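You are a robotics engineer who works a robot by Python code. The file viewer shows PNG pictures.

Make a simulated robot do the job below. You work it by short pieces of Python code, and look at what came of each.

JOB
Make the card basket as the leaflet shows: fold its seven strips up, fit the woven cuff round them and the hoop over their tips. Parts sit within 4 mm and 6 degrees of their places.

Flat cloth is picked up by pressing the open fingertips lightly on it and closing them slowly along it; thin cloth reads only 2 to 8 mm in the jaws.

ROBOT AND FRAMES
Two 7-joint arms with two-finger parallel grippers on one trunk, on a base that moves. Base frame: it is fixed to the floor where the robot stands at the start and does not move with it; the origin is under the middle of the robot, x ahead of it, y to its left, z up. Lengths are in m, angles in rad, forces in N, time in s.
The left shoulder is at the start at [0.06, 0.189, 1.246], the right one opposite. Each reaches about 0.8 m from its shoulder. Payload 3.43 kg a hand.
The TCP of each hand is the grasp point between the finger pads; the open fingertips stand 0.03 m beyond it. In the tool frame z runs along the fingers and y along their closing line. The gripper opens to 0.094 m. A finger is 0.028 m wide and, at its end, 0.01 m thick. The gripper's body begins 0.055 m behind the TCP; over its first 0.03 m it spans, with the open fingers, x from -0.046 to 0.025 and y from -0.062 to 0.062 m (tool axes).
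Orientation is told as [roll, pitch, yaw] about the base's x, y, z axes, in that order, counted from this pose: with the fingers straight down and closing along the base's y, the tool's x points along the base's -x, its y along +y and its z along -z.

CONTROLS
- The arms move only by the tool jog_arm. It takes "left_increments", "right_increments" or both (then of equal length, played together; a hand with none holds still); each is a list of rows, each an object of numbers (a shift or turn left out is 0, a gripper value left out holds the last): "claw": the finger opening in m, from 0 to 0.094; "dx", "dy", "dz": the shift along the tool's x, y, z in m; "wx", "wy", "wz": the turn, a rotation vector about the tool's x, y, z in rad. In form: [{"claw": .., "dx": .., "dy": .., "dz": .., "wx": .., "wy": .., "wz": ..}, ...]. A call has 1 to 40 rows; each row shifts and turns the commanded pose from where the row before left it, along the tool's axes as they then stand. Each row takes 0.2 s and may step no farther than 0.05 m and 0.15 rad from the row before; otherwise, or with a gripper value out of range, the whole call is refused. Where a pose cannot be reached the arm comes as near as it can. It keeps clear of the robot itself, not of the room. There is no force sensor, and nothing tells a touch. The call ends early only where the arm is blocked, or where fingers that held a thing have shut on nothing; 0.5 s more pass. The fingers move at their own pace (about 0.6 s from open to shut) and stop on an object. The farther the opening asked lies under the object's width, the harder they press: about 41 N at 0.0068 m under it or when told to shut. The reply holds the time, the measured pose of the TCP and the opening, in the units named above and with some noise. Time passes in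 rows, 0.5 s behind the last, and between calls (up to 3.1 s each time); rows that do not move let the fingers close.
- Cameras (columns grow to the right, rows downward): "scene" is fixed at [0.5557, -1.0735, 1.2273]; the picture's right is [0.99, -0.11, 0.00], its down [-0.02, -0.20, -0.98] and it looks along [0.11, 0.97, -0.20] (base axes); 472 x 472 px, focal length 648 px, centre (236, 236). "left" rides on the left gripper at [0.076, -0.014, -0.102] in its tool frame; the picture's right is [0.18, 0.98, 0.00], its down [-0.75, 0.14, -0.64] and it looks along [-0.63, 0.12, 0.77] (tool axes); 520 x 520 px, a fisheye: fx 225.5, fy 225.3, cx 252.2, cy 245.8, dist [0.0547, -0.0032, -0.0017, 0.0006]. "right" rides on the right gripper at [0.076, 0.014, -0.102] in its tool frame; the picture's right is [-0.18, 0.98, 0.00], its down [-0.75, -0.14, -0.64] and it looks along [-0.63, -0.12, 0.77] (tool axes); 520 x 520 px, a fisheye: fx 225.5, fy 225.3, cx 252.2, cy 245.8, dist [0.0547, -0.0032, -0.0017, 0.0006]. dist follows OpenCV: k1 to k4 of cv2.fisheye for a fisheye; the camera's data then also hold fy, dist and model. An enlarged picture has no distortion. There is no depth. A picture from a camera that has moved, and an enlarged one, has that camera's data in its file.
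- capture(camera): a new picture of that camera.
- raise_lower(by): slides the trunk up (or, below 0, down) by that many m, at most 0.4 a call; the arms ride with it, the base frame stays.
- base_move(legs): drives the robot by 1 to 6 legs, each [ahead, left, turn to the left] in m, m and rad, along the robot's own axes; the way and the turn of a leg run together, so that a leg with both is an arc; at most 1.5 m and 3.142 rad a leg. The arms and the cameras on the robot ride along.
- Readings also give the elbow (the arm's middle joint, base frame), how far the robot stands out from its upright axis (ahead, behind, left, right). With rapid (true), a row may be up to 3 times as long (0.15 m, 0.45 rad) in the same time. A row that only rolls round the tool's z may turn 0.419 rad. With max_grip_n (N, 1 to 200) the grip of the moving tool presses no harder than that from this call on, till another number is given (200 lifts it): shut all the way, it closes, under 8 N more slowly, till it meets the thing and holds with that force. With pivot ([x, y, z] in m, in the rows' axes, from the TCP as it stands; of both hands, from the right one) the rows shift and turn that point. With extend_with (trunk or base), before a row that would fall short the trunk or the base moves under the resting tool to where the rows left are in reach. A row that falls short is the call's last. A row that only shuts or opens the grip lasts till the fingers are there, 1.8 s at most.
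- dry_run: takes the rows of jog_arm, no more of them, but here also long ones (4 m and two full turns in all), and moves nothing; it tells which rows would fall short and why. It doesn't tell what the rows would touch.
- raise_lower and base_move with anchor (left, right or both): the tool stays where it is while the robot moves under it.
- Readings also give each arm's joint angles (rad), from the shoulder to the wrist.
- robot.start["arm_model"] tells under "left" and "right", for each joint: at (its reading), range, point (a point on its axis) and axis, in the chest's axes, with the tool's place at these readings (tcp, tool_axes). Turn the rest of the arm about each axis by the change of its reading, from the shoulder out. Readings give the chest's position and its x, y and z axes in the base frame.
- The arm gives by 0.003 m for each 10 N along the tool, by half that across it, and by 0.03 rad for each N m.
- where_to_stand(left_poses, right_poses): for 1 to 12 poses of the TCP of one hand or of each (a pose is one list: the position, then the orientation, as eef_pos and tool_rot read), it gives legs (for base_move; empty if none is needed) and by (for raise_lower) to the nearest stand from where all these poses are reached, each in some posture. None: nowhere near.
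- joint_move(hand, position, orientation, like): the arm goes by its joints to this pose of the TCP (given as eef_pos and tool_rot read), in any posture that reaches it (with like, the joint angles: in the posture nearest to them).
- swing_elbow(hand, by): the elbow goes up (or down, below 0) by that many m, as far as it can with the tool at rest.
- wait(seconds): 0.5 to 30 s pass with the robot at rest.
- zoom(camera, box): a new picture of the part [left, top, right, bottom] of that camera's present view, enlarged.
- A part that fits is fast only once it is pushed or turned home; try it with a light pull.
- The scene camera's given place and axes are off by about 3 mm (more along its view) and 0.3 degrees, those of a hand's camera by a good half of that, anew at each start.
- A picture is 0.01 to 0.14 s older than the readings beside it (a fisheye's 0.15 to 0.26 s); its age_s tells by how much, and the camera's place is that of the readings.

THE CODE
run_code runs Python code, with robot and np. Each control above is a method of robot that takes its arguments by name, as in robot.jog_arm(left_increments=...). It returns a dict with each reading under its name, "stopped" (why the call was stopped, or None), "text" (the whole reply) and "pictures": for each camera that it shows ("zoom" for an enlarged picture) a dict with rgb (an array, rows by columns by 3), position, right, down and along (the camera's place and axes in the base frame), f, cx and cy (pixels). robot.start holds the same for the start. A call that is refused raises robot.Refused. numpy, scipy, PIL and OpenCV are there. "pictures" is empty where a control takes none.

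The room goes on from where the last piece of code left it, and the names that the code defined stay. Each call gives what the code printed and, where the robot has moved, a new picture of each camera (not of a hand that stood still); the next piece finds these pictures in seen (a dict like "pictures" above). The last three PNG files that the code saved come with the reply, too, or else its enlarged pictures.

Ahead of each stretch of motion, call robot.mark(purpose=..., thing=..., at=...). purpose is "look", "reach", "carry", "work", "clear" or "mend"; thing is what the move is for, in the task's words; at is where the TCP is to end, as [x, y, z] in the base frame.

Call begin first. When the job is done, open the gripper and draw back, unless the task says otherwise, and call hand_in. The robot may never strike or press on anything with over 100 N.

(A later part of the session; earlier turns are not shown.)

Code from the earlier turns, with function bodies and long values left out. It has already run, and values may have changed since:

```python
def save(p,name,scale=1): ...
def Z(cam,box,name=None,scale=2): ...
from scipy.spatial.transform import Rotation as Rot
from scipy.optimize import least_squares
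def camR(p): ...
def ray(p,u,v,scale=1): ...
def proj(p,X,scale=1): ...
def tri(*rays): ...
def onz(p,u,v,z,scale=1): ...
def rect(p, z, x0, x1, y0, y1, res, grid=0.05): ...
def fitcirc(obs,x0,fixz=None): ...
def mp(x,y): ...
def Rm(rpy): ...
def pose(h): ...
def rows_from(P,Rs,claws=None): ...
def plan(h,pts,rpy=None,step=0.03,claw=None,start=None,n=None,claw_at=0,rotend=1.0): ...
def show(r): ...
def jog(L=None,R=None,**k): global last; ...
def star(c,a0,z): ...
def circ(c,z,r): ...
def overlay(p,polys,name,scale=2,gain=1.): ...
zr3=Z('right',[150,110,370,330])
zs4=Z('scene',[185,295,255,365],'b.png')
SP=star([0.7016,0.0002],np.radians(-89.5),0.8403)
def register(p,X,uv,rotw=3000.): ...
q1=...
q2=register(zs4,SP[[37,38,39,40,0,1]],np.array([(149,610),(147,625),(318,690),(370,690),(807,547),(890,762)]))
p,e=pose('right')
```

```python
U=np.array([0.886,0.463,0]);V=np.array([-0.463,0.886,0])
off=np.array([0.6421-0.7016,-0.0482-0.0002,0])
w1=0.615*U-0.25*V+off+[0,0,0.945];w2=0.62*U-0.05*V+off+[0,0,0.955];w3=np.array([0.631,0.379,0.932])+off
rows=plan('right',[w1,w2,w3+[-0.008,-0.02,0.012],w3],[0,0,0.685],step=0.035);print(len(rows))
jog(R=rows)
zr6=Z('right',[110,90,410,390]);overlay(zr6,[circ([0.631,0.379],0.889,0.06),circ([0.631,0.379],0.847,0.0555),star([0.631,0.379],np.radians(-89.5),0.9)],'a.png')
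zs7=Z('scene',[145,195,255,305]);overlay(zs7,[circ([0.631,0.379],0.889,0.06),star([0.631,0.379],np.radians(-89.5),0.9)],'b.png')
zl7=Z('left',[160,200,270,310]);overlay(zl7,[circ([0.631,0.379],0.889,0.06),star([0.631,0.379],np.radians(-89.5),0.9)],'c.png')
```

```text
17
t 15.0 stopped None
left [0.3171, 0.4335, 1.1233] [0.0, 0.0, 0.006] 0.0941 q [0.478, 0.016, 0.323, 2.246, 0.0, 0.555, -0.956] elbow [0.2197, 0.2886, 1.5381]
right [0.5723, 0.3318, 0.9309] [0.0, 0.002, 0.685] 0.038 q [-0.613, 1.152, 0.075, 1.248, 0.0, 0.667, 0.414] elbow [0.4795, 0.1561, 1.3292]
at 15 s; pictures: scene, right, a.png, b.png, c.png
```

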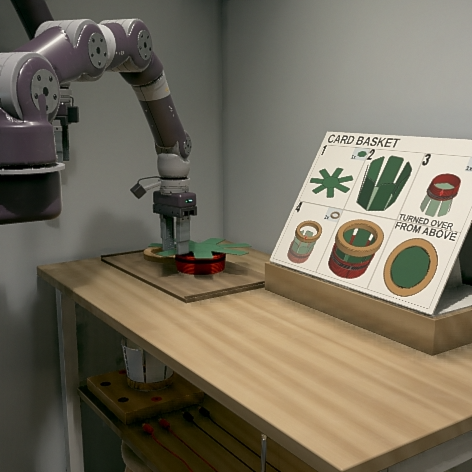

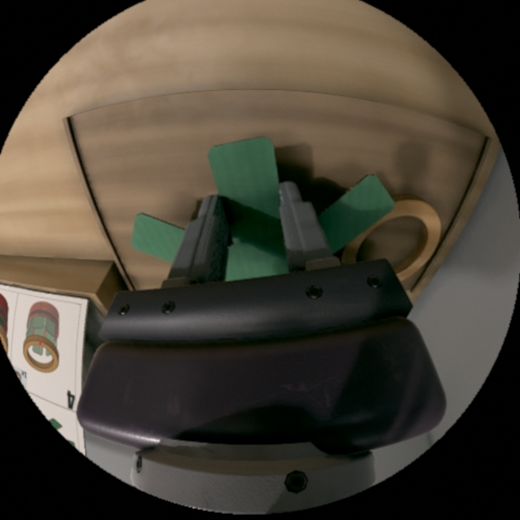

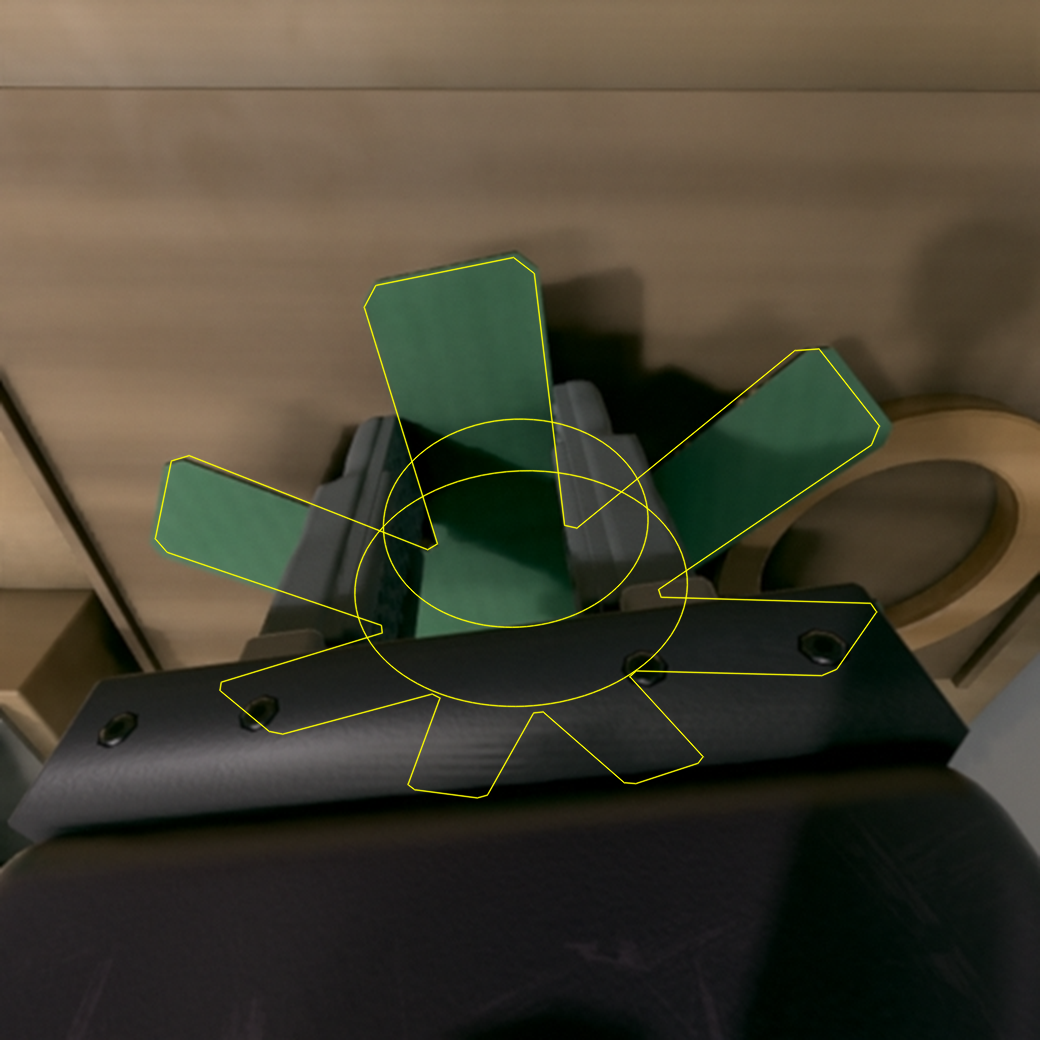

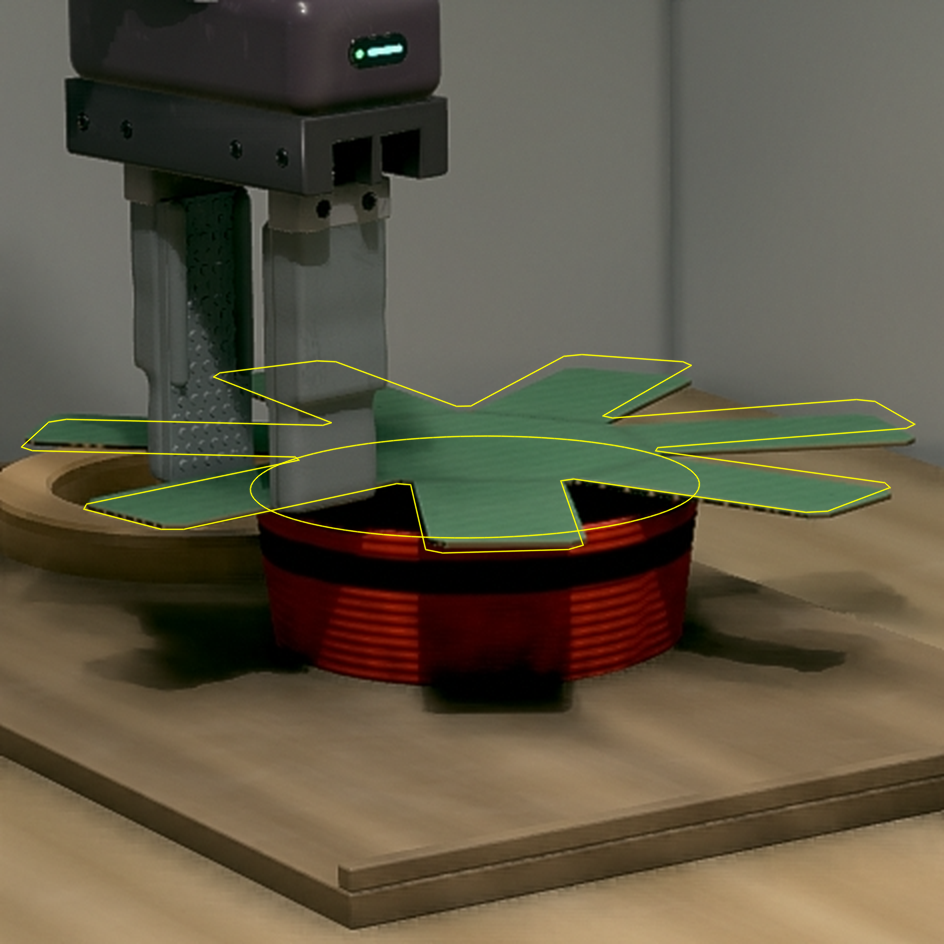

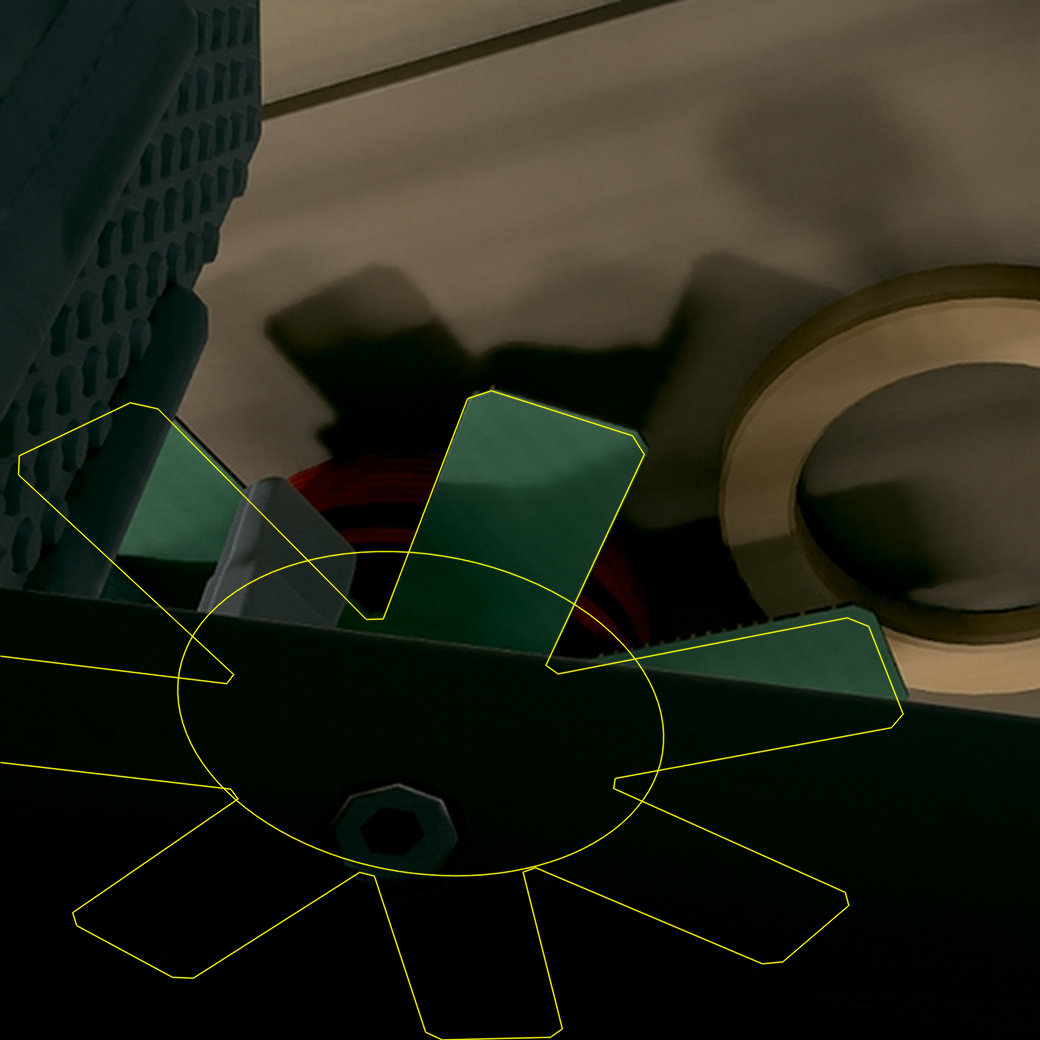

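```python
p,e=pose('right')
p1=p+[-0.0007,-0.001,-0.0105]
robot.mark(purpose='carry',thing='card with seven strips',at=p1.tolist())
jog(R=plan('right',[p1],n=4))
robot.mark(purpose='clear',thing='card with seven strips',at=[0.50,0.11,0.975])
p,e=pose('right')
jog(R=[{'claw':0.05},{'dz':-0.004},{'dz':-0.010}]+plan('right',[p+[-0.005,-0.01,0.05],[0.50,0.11,0.975]],[0,0,0.05],start=(p+[0,0,0.014],e),step=0.04))
zs8=Z('scene',[145,195,255,305]);overlay(zs8,[circ([0.631,0.379],0.889,0.06),star([0.631,0.379],np.radians(-89.5),0.8905)],'b.png')
def ZP(cam,X,half,name=None,scale=2):
    pc=robot.capture(camera=cam)['pictures'][cam];u,v=proj(pc,X)[0];n=pc['rgb'].shape[0]
    u=min(max(u,half),n-half);v=min(max(v,half),n-half)
    return Z(cam,[int(u-half),int(v-half),int(u+half),int(v+half)],name,scale)
zr8=ZP('right',[0.631,0.379,0.89],55);overlay(zr8,[circ([0.631,0.379],0.889,0.06),star([0.631,0.379],np.radians(-89.5),0.8905)],'a.png')
```

```text
t 16.8 stopped None
left [0.317, 0.4335, 1.1232] [0.0, 0.0, 0.006] 0.0941 q [0.478, 0.017, 0.323, 2.246, 0.0, 0.555, -0.956] elbow [0.2197, 0.2886, 1.5381]
right [0.5715, 0.3293, 0.922] [0.0, 0.002, 0.685] 0.038 q [-0.613, 1.168, 0.084, 1.243, 0.0, 0.648, 0.414] elbow [0.4831, 0.1575, 1.3212]
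t 20.1 stopped None
left [0.3171, 0.4333, 1.1233] [0.0, 0.002, 0.006] 0.0941 q [0.478, 0.019, 0.323, 2.244, 0.0, 0.557, -0.956] elbow [0.2171, 0.2897, 1.5422]
right [0.4969, 0.1119, 0.9733] [0.003, -0.006, 0.047] 0.0501 q [-0.492, 0.496, 0.447, 2.149, -0.061, 0.044, 0.991] elbow [0.4672, 0.0718, 1.4495]
at 20 s; pictures: scene, right, b.png, a.png
```

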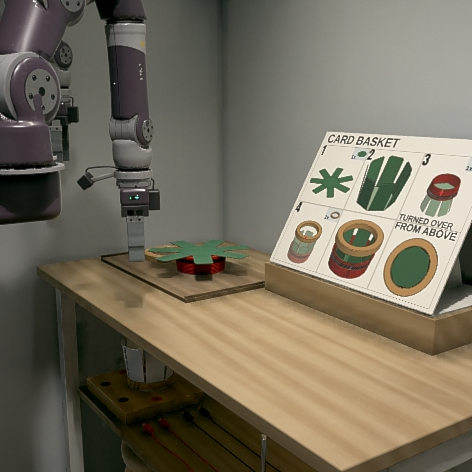

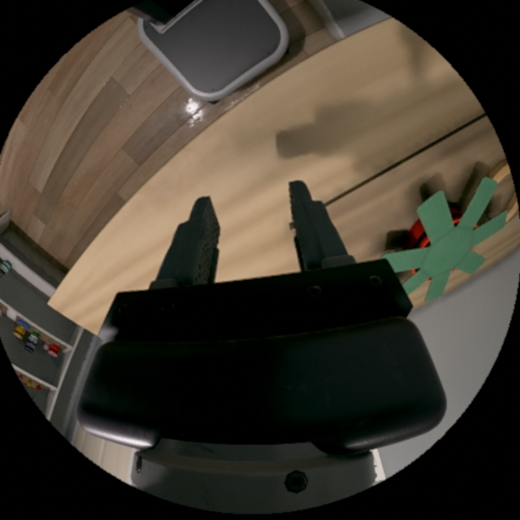

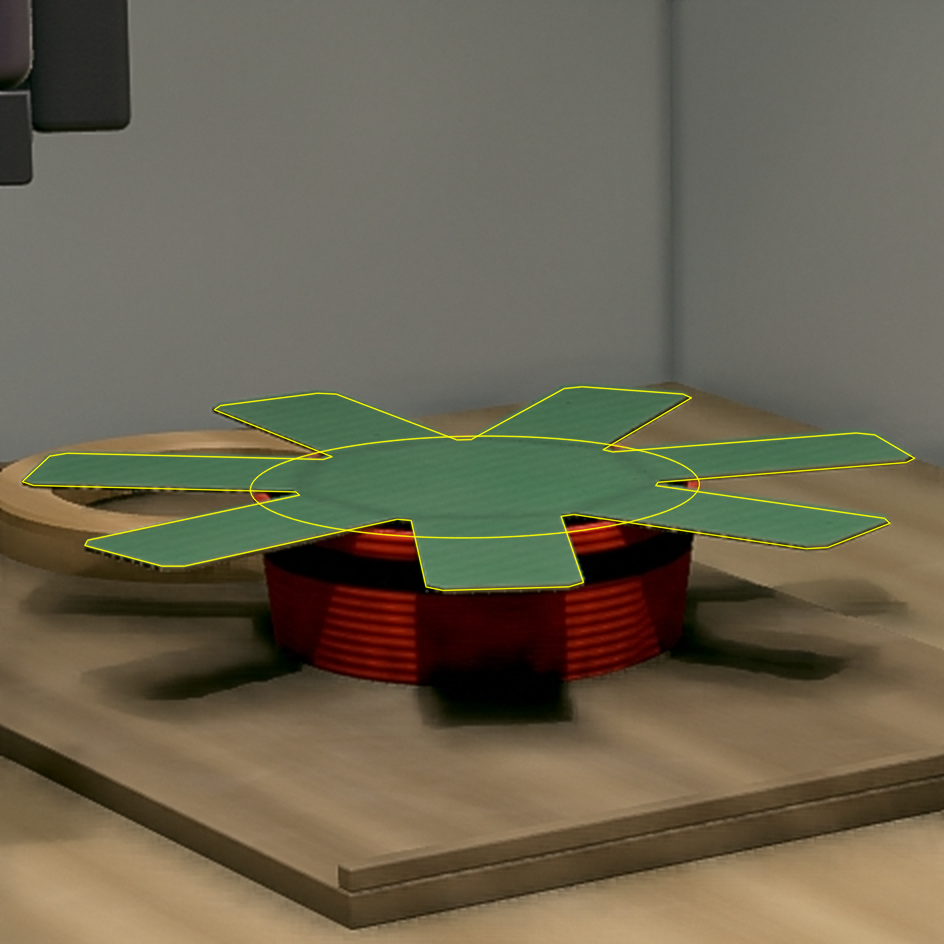

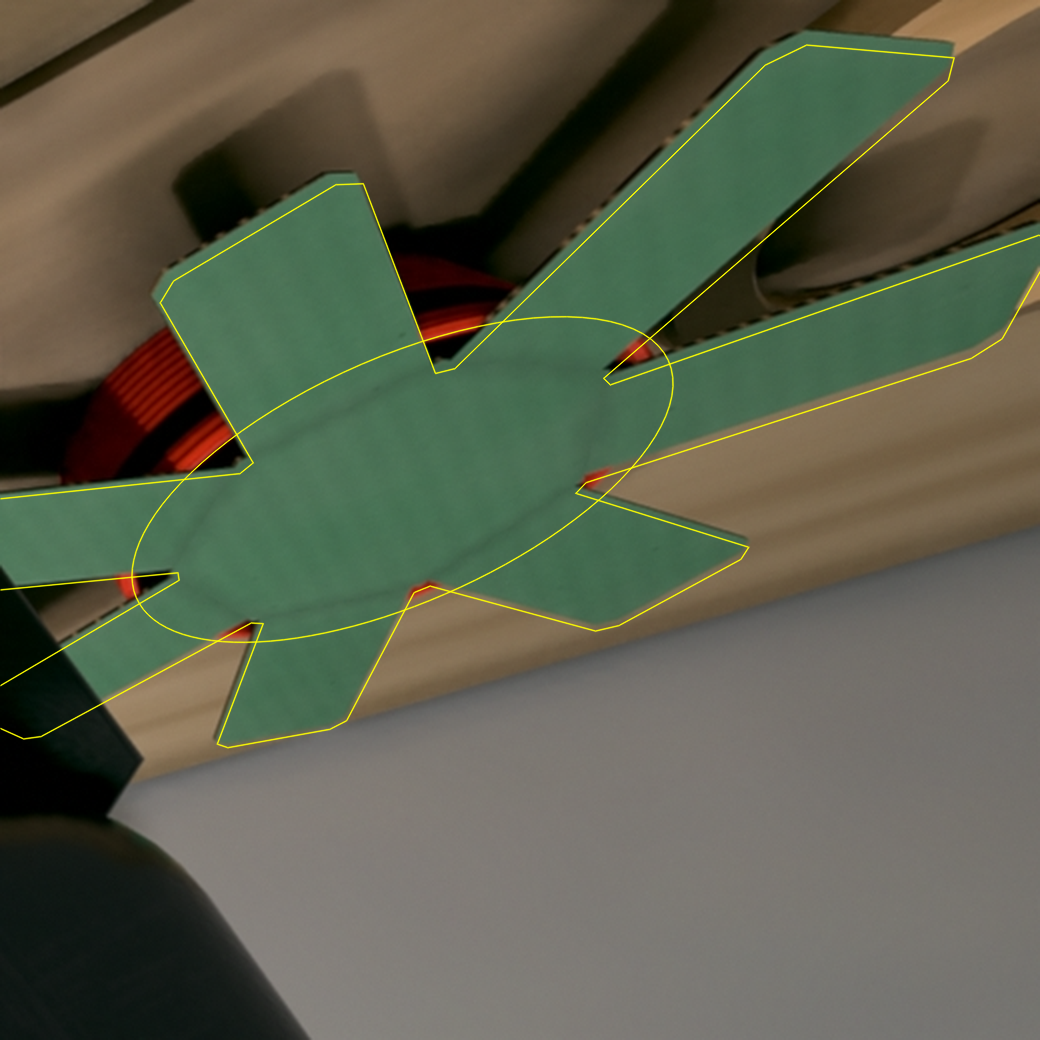

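```python
robot.mark(purpose='reach',thing='middle of the card',at=[0.6305,0.3785,0.926])
jog(L=plan('left',[[0.62,0.38,1.0],[0.6305,0.3785,0.927]],[0,0,0.35],step=0.045,claw=0.036))
zl9=Z('left',[100,80,400,380]);overlay(zl9,[circ([0.631,0.379],0.889,0.06),star([0.631,0.379],np.radians(-89.5),0.8905)],'a.png',gain=1.4)
zs9=Z('scene',[145,195,255,305],'b.png')
```

```text
t 23.4 stopped None
left [0.6301, 0.3773, 0.9283] [0.002, -0.001, 0.345] 0.0359 q [-0.157, 1.058, 0.236, 1.216, -0.007, 0.632, 0.024] elbow [0.4493, 0.3153, 1.3313]
right [0.4974, 0.1117, 0.9733] [0.003, -0.006, 0.047] 0.0501 q [-0.494, 0.492, 0.45, 2.149, -0.072, 0.044, 1.004] elbow [0.4672, 0.0718, 1.4495]
at 23 s; pictures: scene, left, a.png, b.png
```

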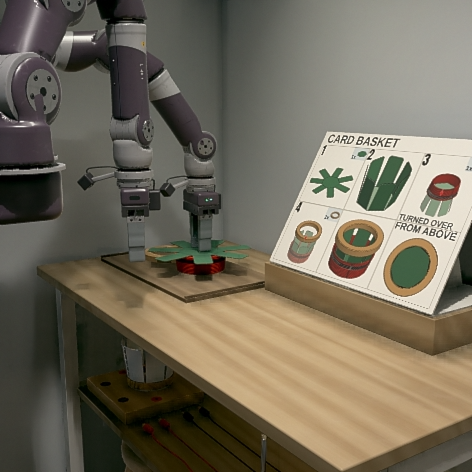

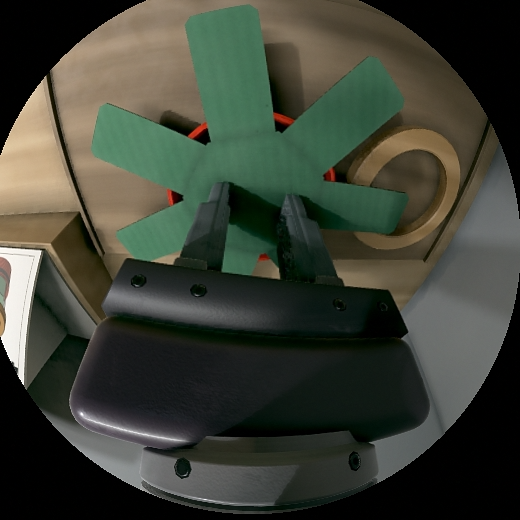

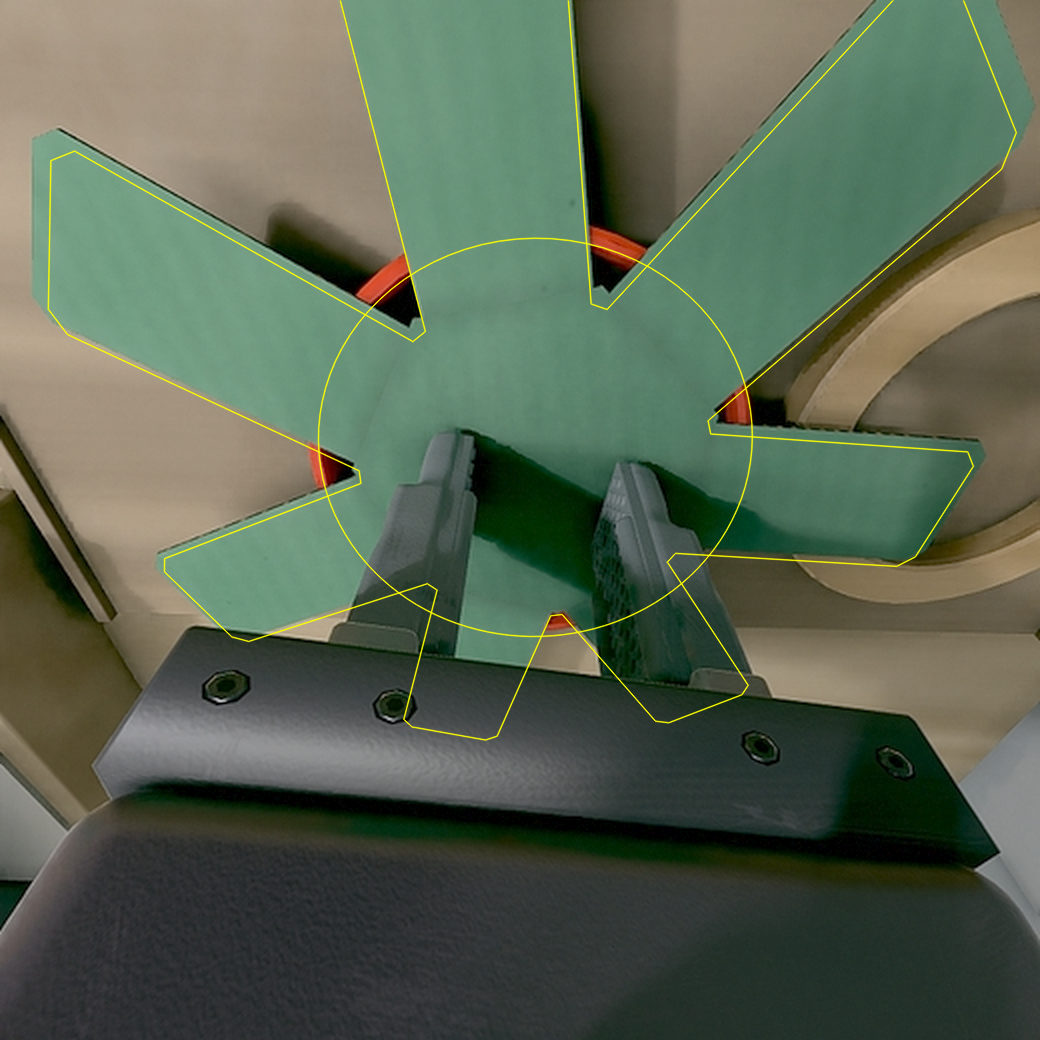

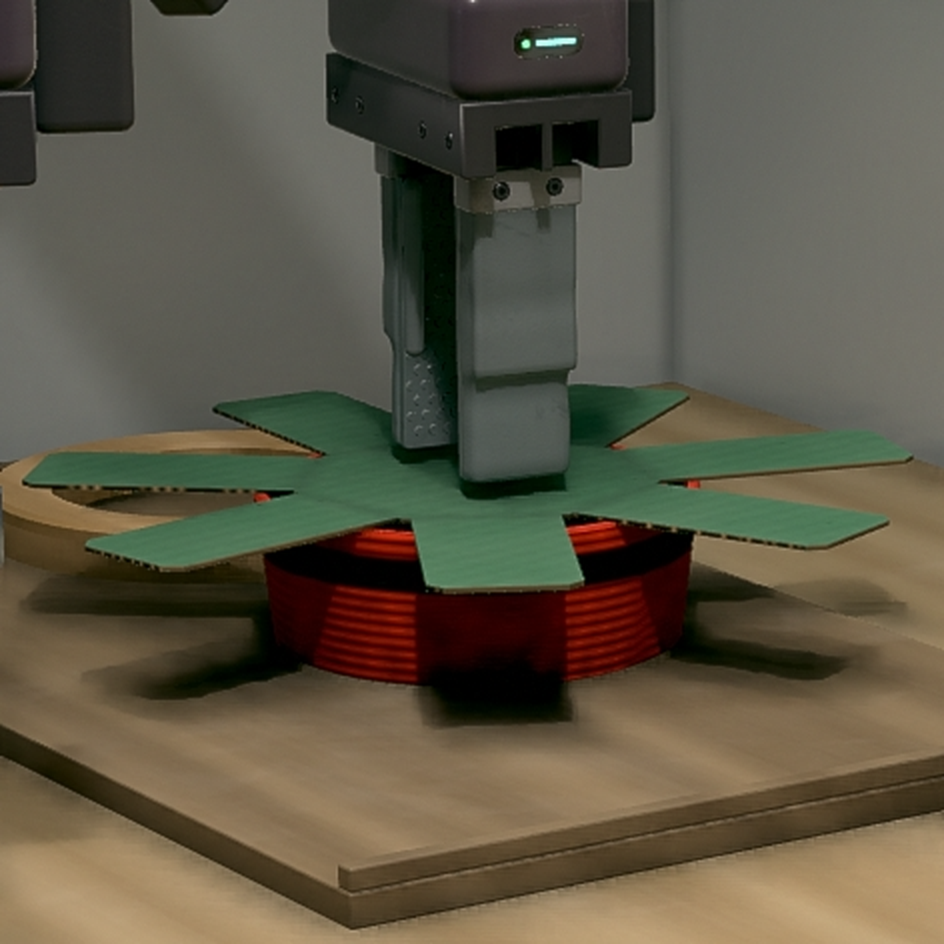

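```python
SP2=star([0.631,0.379],np.radians(-89.5),0.8905)
uv=proj(zl9,SP2,2)
obs=[((57,130),(74,151)),((33,138),(51,160)),((33,294),(48,309)),((408,328),(413,341)),((421,317),(425,331)),((594,288),(591,303)),((610,293),(607,309)),((1036,105),(1016,132)),((980,441),(968,452)),((985,455),(973,465)),((714,412),(708,421)),((716,425),(711,434)),((354,466),(359,470)),((157,556),(164,559))]
idx=[np.argmin(np.hypot(*(uv-m).T)) for o,m in obs]
q=register(zl9,SP2[idx],np.array([o for o,m in obs]),rotw=1000)
print(fitcirc([(q,[(357,296),(405,255),(590,226),(646,247),(742,388),(748,422),(310,446),(316,487)])],[0.631,0.379,0.888,0.06],fixz=0.888))
print(fitcirc([(q,[(372,305),(410,276),(591,245),(636,263),(726,405),(728,422),(333,458),(335,481)])],[0.631,0.379,0.888,0.06],fixz=0.889))
p,e=pose('left')
dR=camR(q)@camR(zl9).T
tcp=q['position']+dR@(p-zl9['position']);print(tcp,tcp+dR@Rm(e)@[0,0,0.03])
print(tri(ray(q,462,431,2),ray(zs9,459,476,2)),tri(ray(q,617,463,2),ray(zs9,407,448,2)))
```

```text
reg [ 0.0034  0.0017 -0.0023  0.0008  0.0025 -0.003 ] 2.66496261790536
(array([0.6313, 0.3768, 0.888 , 0.0593]), np.float64(2.8902174195043164))
(array([0.6287, 0.3754, 0.889 , 0.0533]), np.float64(3.023321314156627))
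[0.6334 0.3788 0.9258] [0.6333 0.3789 0.8958]
(array([0.6254, 0.3544, 0.8971]), [np.float64(0.00013671743449069574), np.float64(0.00013671743449066926)]) (array([0.6135, 0.3928, 0.8963]), [np.float64(7.007184070948787e-05), np.float64(7.00718407097478e-05)])
at 23 s; pictures: none, as the robot has not moved
```

```python
p,e=pose('left');pstart=p.copy()
robot.mark(purpose='work',thing='seven strips, folded up by pressing the card into the woven cuff',at=[0.628,0.3765,0.881])
pa=p+[-0.002,-0.0007,-0.0045]
jog(L=plan('left',[pa],[0,0,0.345],n=2)+plan('left',[pa+[0,0,-0.013]],start=(pa,[0,0,0.345]),n=6))
print(pose('left')[0]-pstart)
zl10=Z('left',[70,20,430,380],'a.png')
zs10=Z('scene',[145,185,255,295],'b.png')
```

```text
t 25.5 stopped None
left [0.6286, 0.3769, 0.9154] [0.001, -0.002, 0.347] 0.0359 q [-0.154, 1.087, 0.241, 1.197, 0.0, 0.614, 0.016] elbow [0.4542, 0.3137, 1.3209]
right [0.497, 0.1119, 0.9727] [0.003, -0.006, 0.047] 0.0501 q [-0.492, 0.496, 0.449, 2.147, -0.068, 0.045, 0.998] elbow [0.4672, 0.0718, 1.4495]
[-0.0015 -0.0004 -0.0129]
at 26 s; pictures: scene, left, a.png, b.png
```

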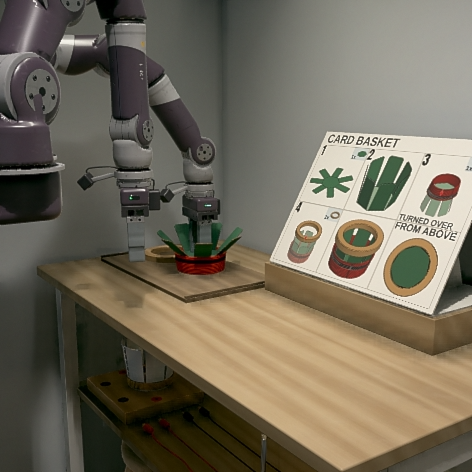

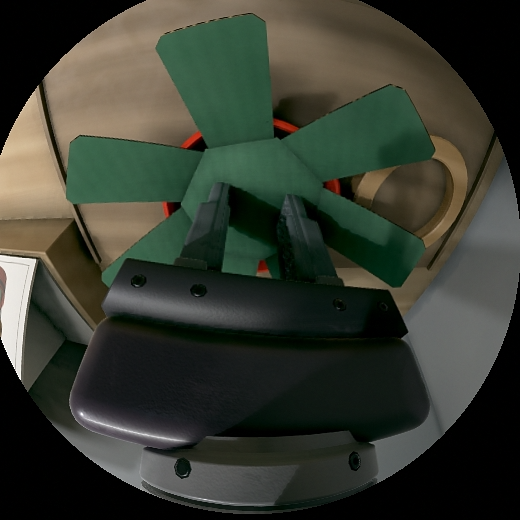

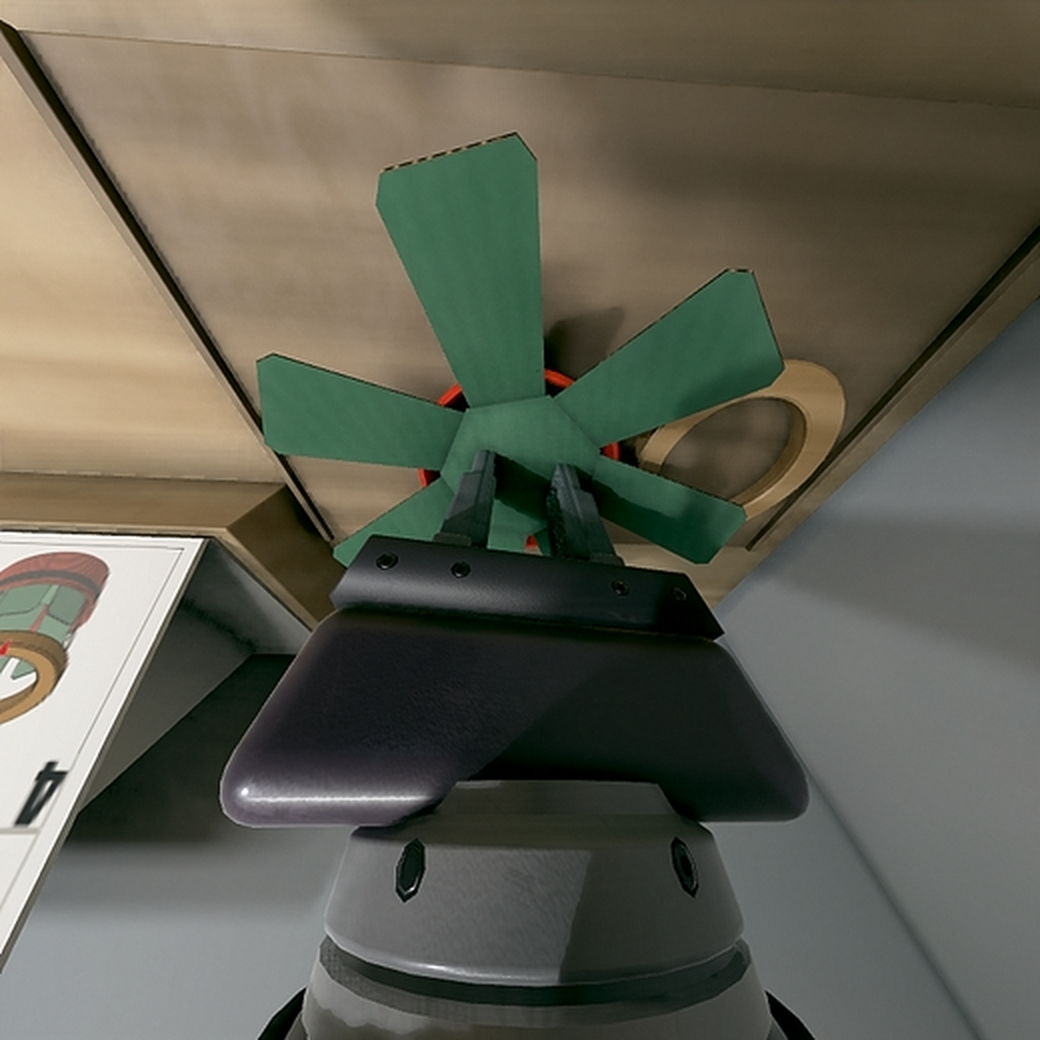

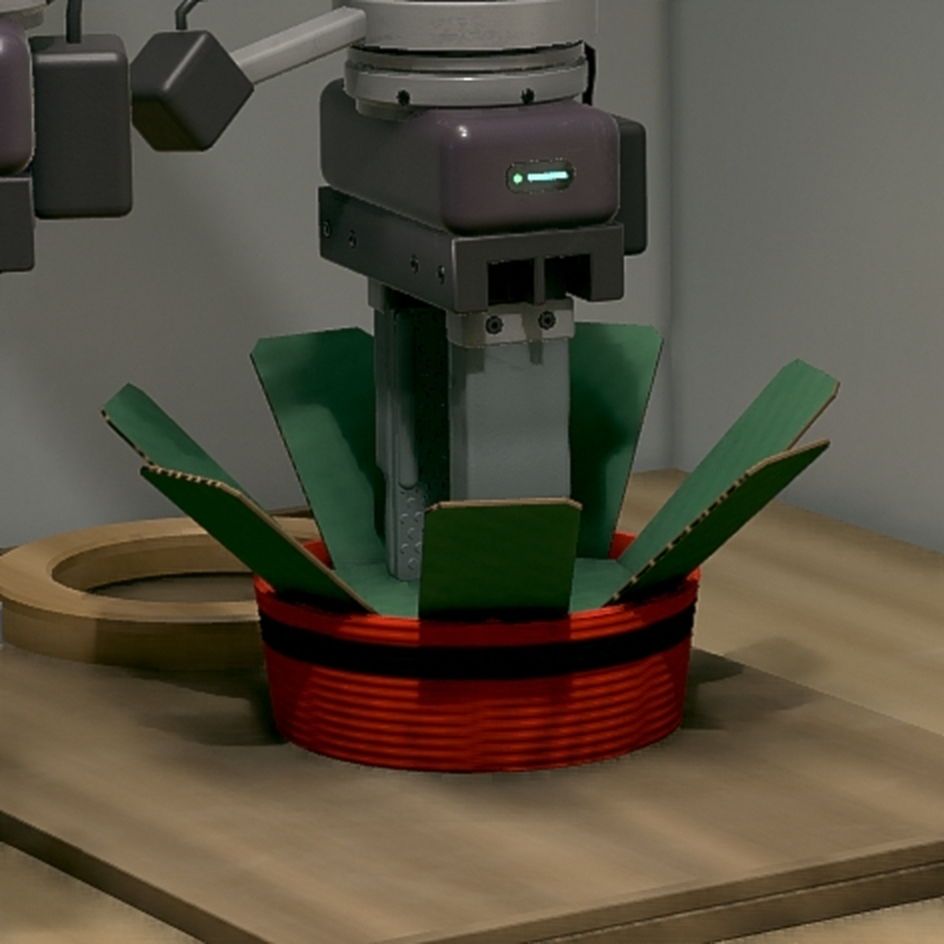

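```python
p,e=pose('left')
jog(L=plan('left',[p+[0,0,-0.032]],n=12))
print(pose('left')[0]-pstart)
zl11=Z('left',[100,50,400,350],'a.png')
zs11=Z('scene',[155,195,245,285],'b.png')
zr11=ZP('right',[0.631,0.379,0.89],45,'c.png')
```

```text
t 28.7 stopped None
left [0.6276, 0.3774, 0.8806] [-0.005, 0.001, 0.346] 0.0359 q [-0.152, 1.178, 0.244, 1.134, 0.005, 0.585, 0.01] elbow [0.457, 0.3186, 1.2939]
right [0.4968, 0.112, 0.9731] [0.003, -0.006, 0.047] 0.0501 q [-0.494, 0.492, 0.45, 2.149, -0.072, 0.044, 1.002] elbow [0.4672, 0.0718, 1.4495]
[-0.0025  0.0001 -0.0477]
at 29 s; pictures: scene, left, a.png, b.png, c.png
```

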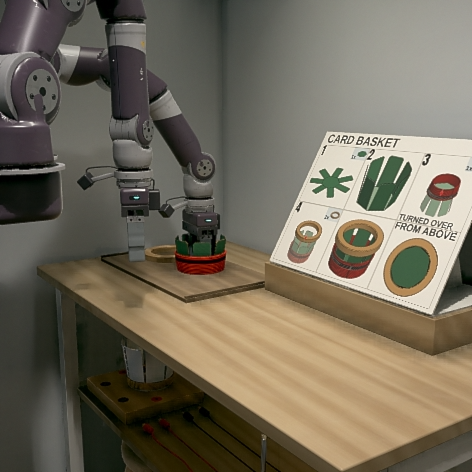

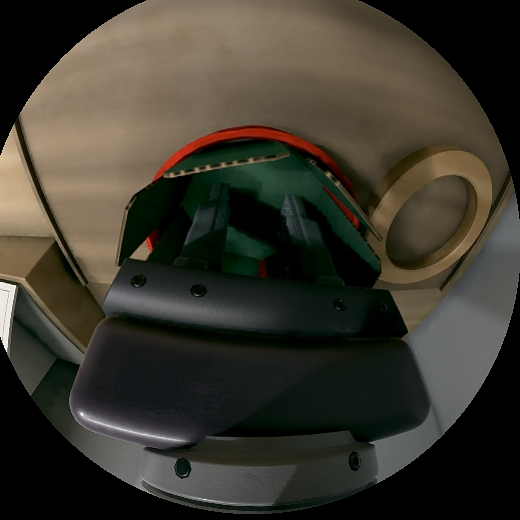

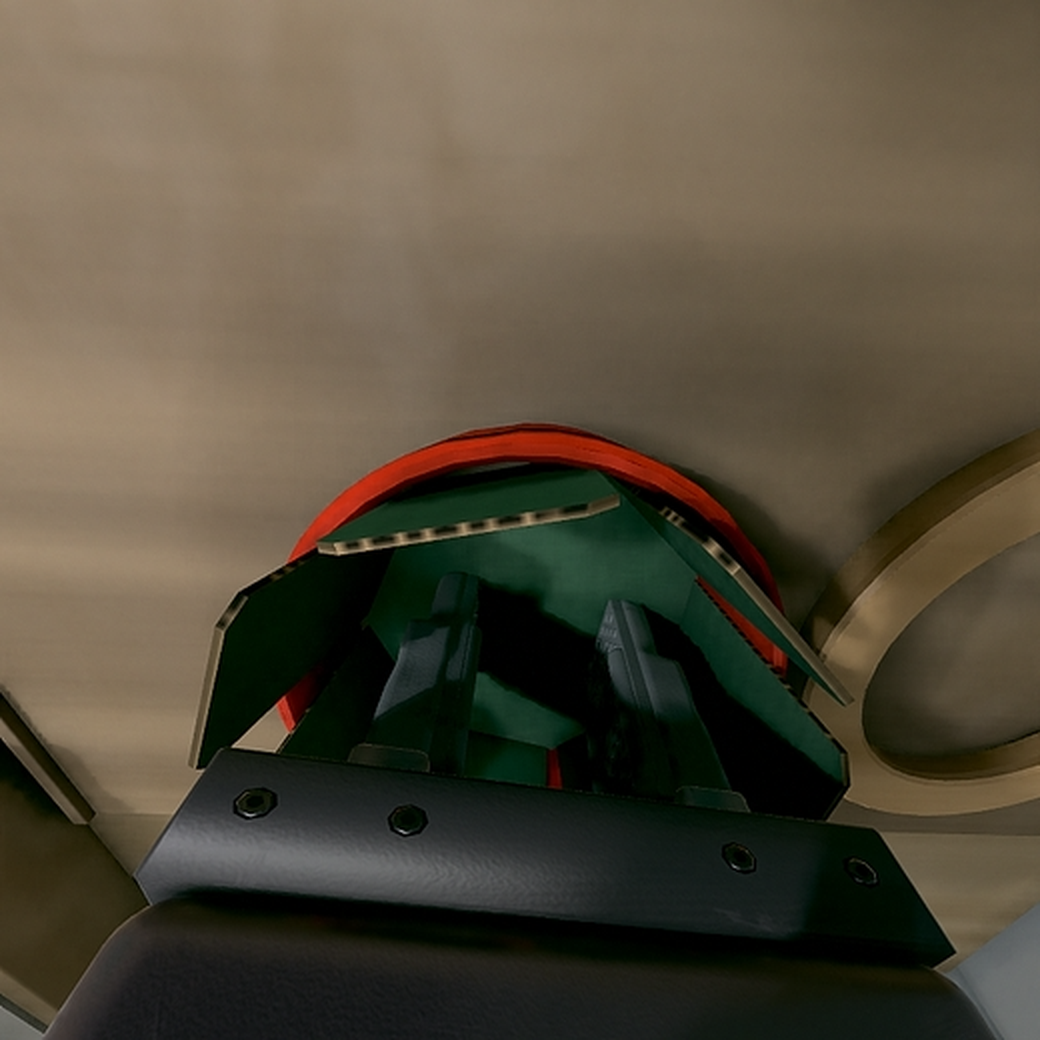

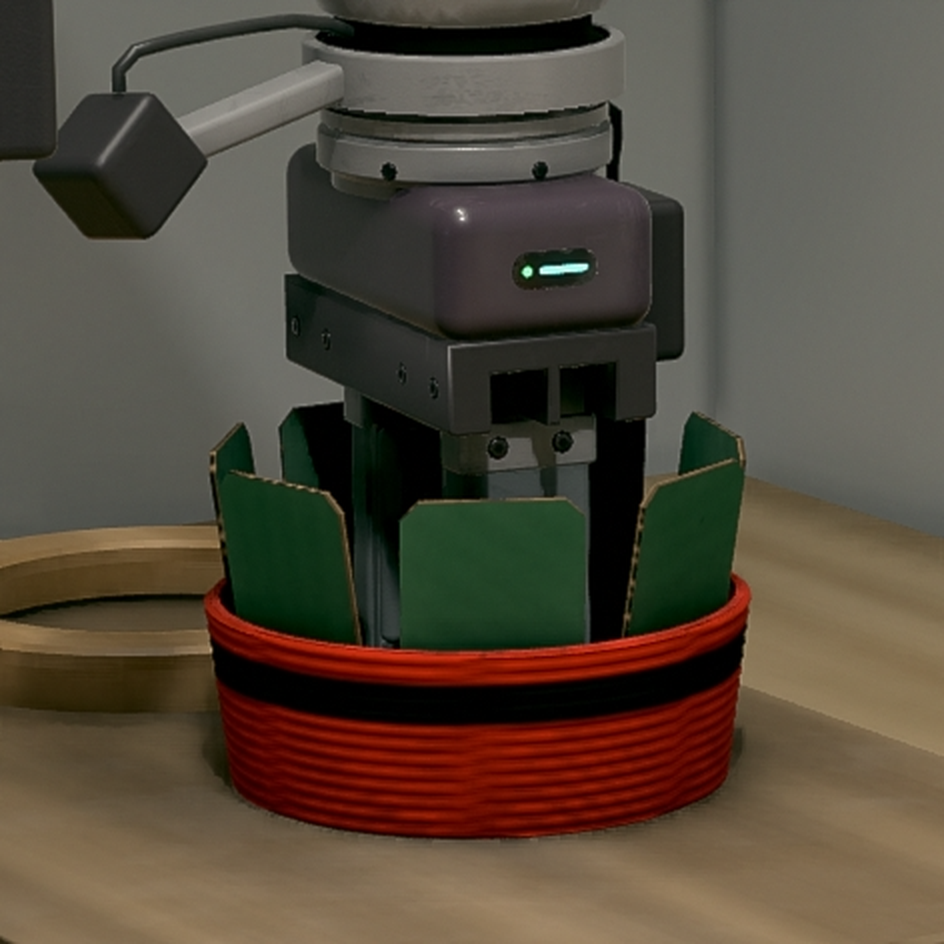

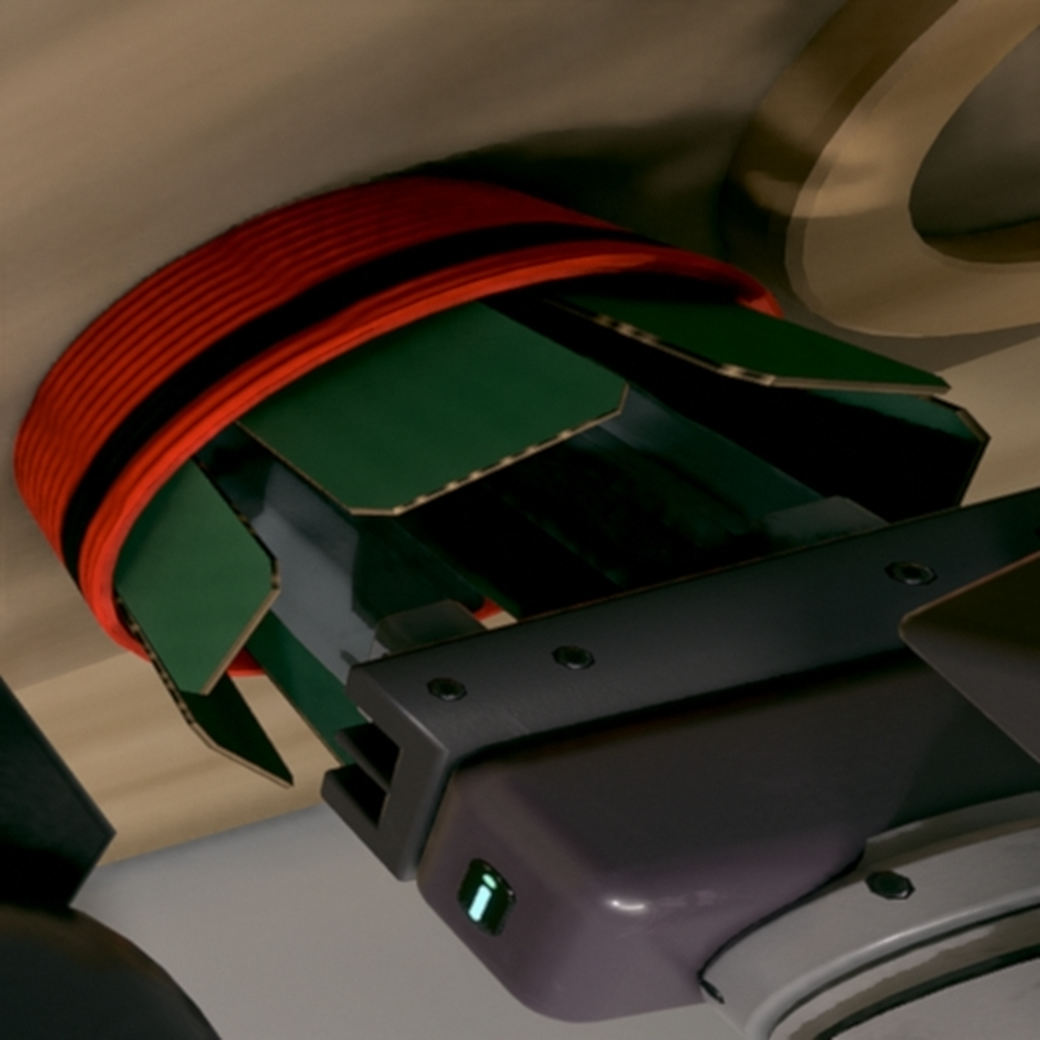

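```python
robot.mark(purpose='work',thing='card pressed home in the woven cuff',at=[0.6276,0.3774,0.879])
jog(L=[{'dz':0.002},{'dz':0.002}])
print(pose('left')[0]-pstart)
zs12=Z('scene',[155,195,245,285],'b.png')
```

```text
t 29.3 stopped None
left [0.6276, 0.3773, 0.8804] [-0.003, -0.001, 0.346] 0.0359 q [-0.152, 1.183, 0.243, 1.129, 0.002, 0.586, 0.012] elbow [0.4588, 0.3181, 1.2908]
right [0.4968, 0.111, 0.9739] [0.003, -0.007, 0.047] 0.0501 q [-0.492, 0.494, 0.45, 2.147, -0.07, 0.044, 1.0] elbow [0.4672, 0.0718, 1.4495]
[-0.0025  0.     -0.0479]
at 29 s; pictures: scene, b.png
```

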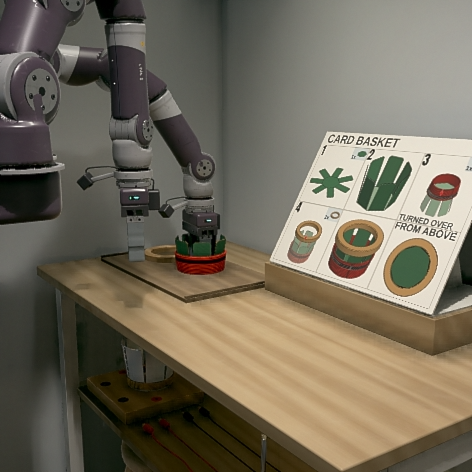

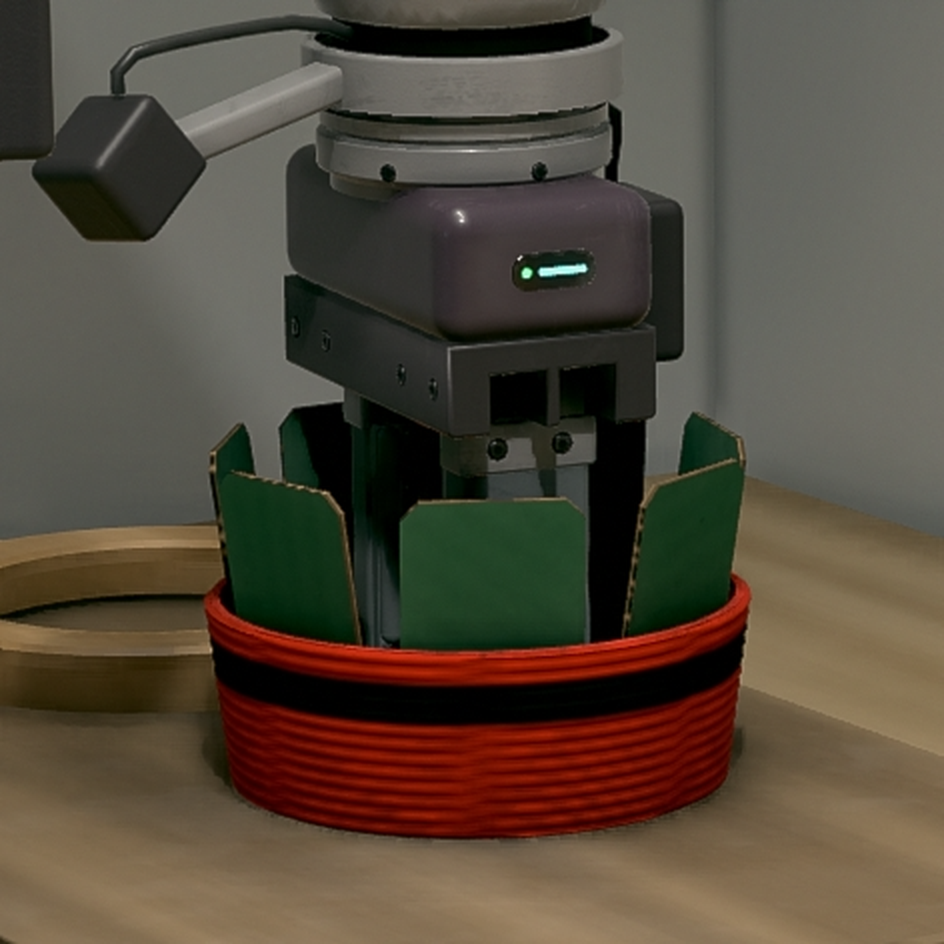

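```python
p,e=pose('left');pc=p+[0,0,-0.0056]
robot.mark(purpose='reach',thing='hoop',at=[0.557,0.508,0.881])
rows=plan('left',[[p[0],p[1],0.995],[0.557,0.508,0.995],[0.557,0.508,0.905]],[0,0,0.35],start=(pc,e),step=0.035,claw=0.058,claw_at=8);print(len(rows))
jog(L=rows)
zl13=Z('left',[100,70,400,370]);overlay(zl13,[circ([0.559,0.509],0.8625,0.0645),circ([0.559,0.509],0.8625,0.0465)],'a.png',gain=1.3)
zs13=Z('scene',[135,195,235,295],'b.png')
zr13=ZP('right',[0.631,0.379,0.89],45,'c.png')
```

```text
13
t 32.8 stopped None
left [0.5547, 0.5063, 0.9035] [-0.002, -0.002, 0.354] 0.0579 q [0.154, 1.084, 0.278, 1.192, 0.003, 0.583, -0.286] elbow [0.4079, 0.4011, 1.3149]
right [0.4968, 0.1134, 0.9747] [0.003, -0.006, 0.047] 0.0501 q [-0.494, 0.49, 0.45, 2.149, -0.072, 0.044, 1.004] elbow [0.4672, 0.0718, 1.4495]
at 33 s; pictures: scene, left, a.png, b.png, c.png
```

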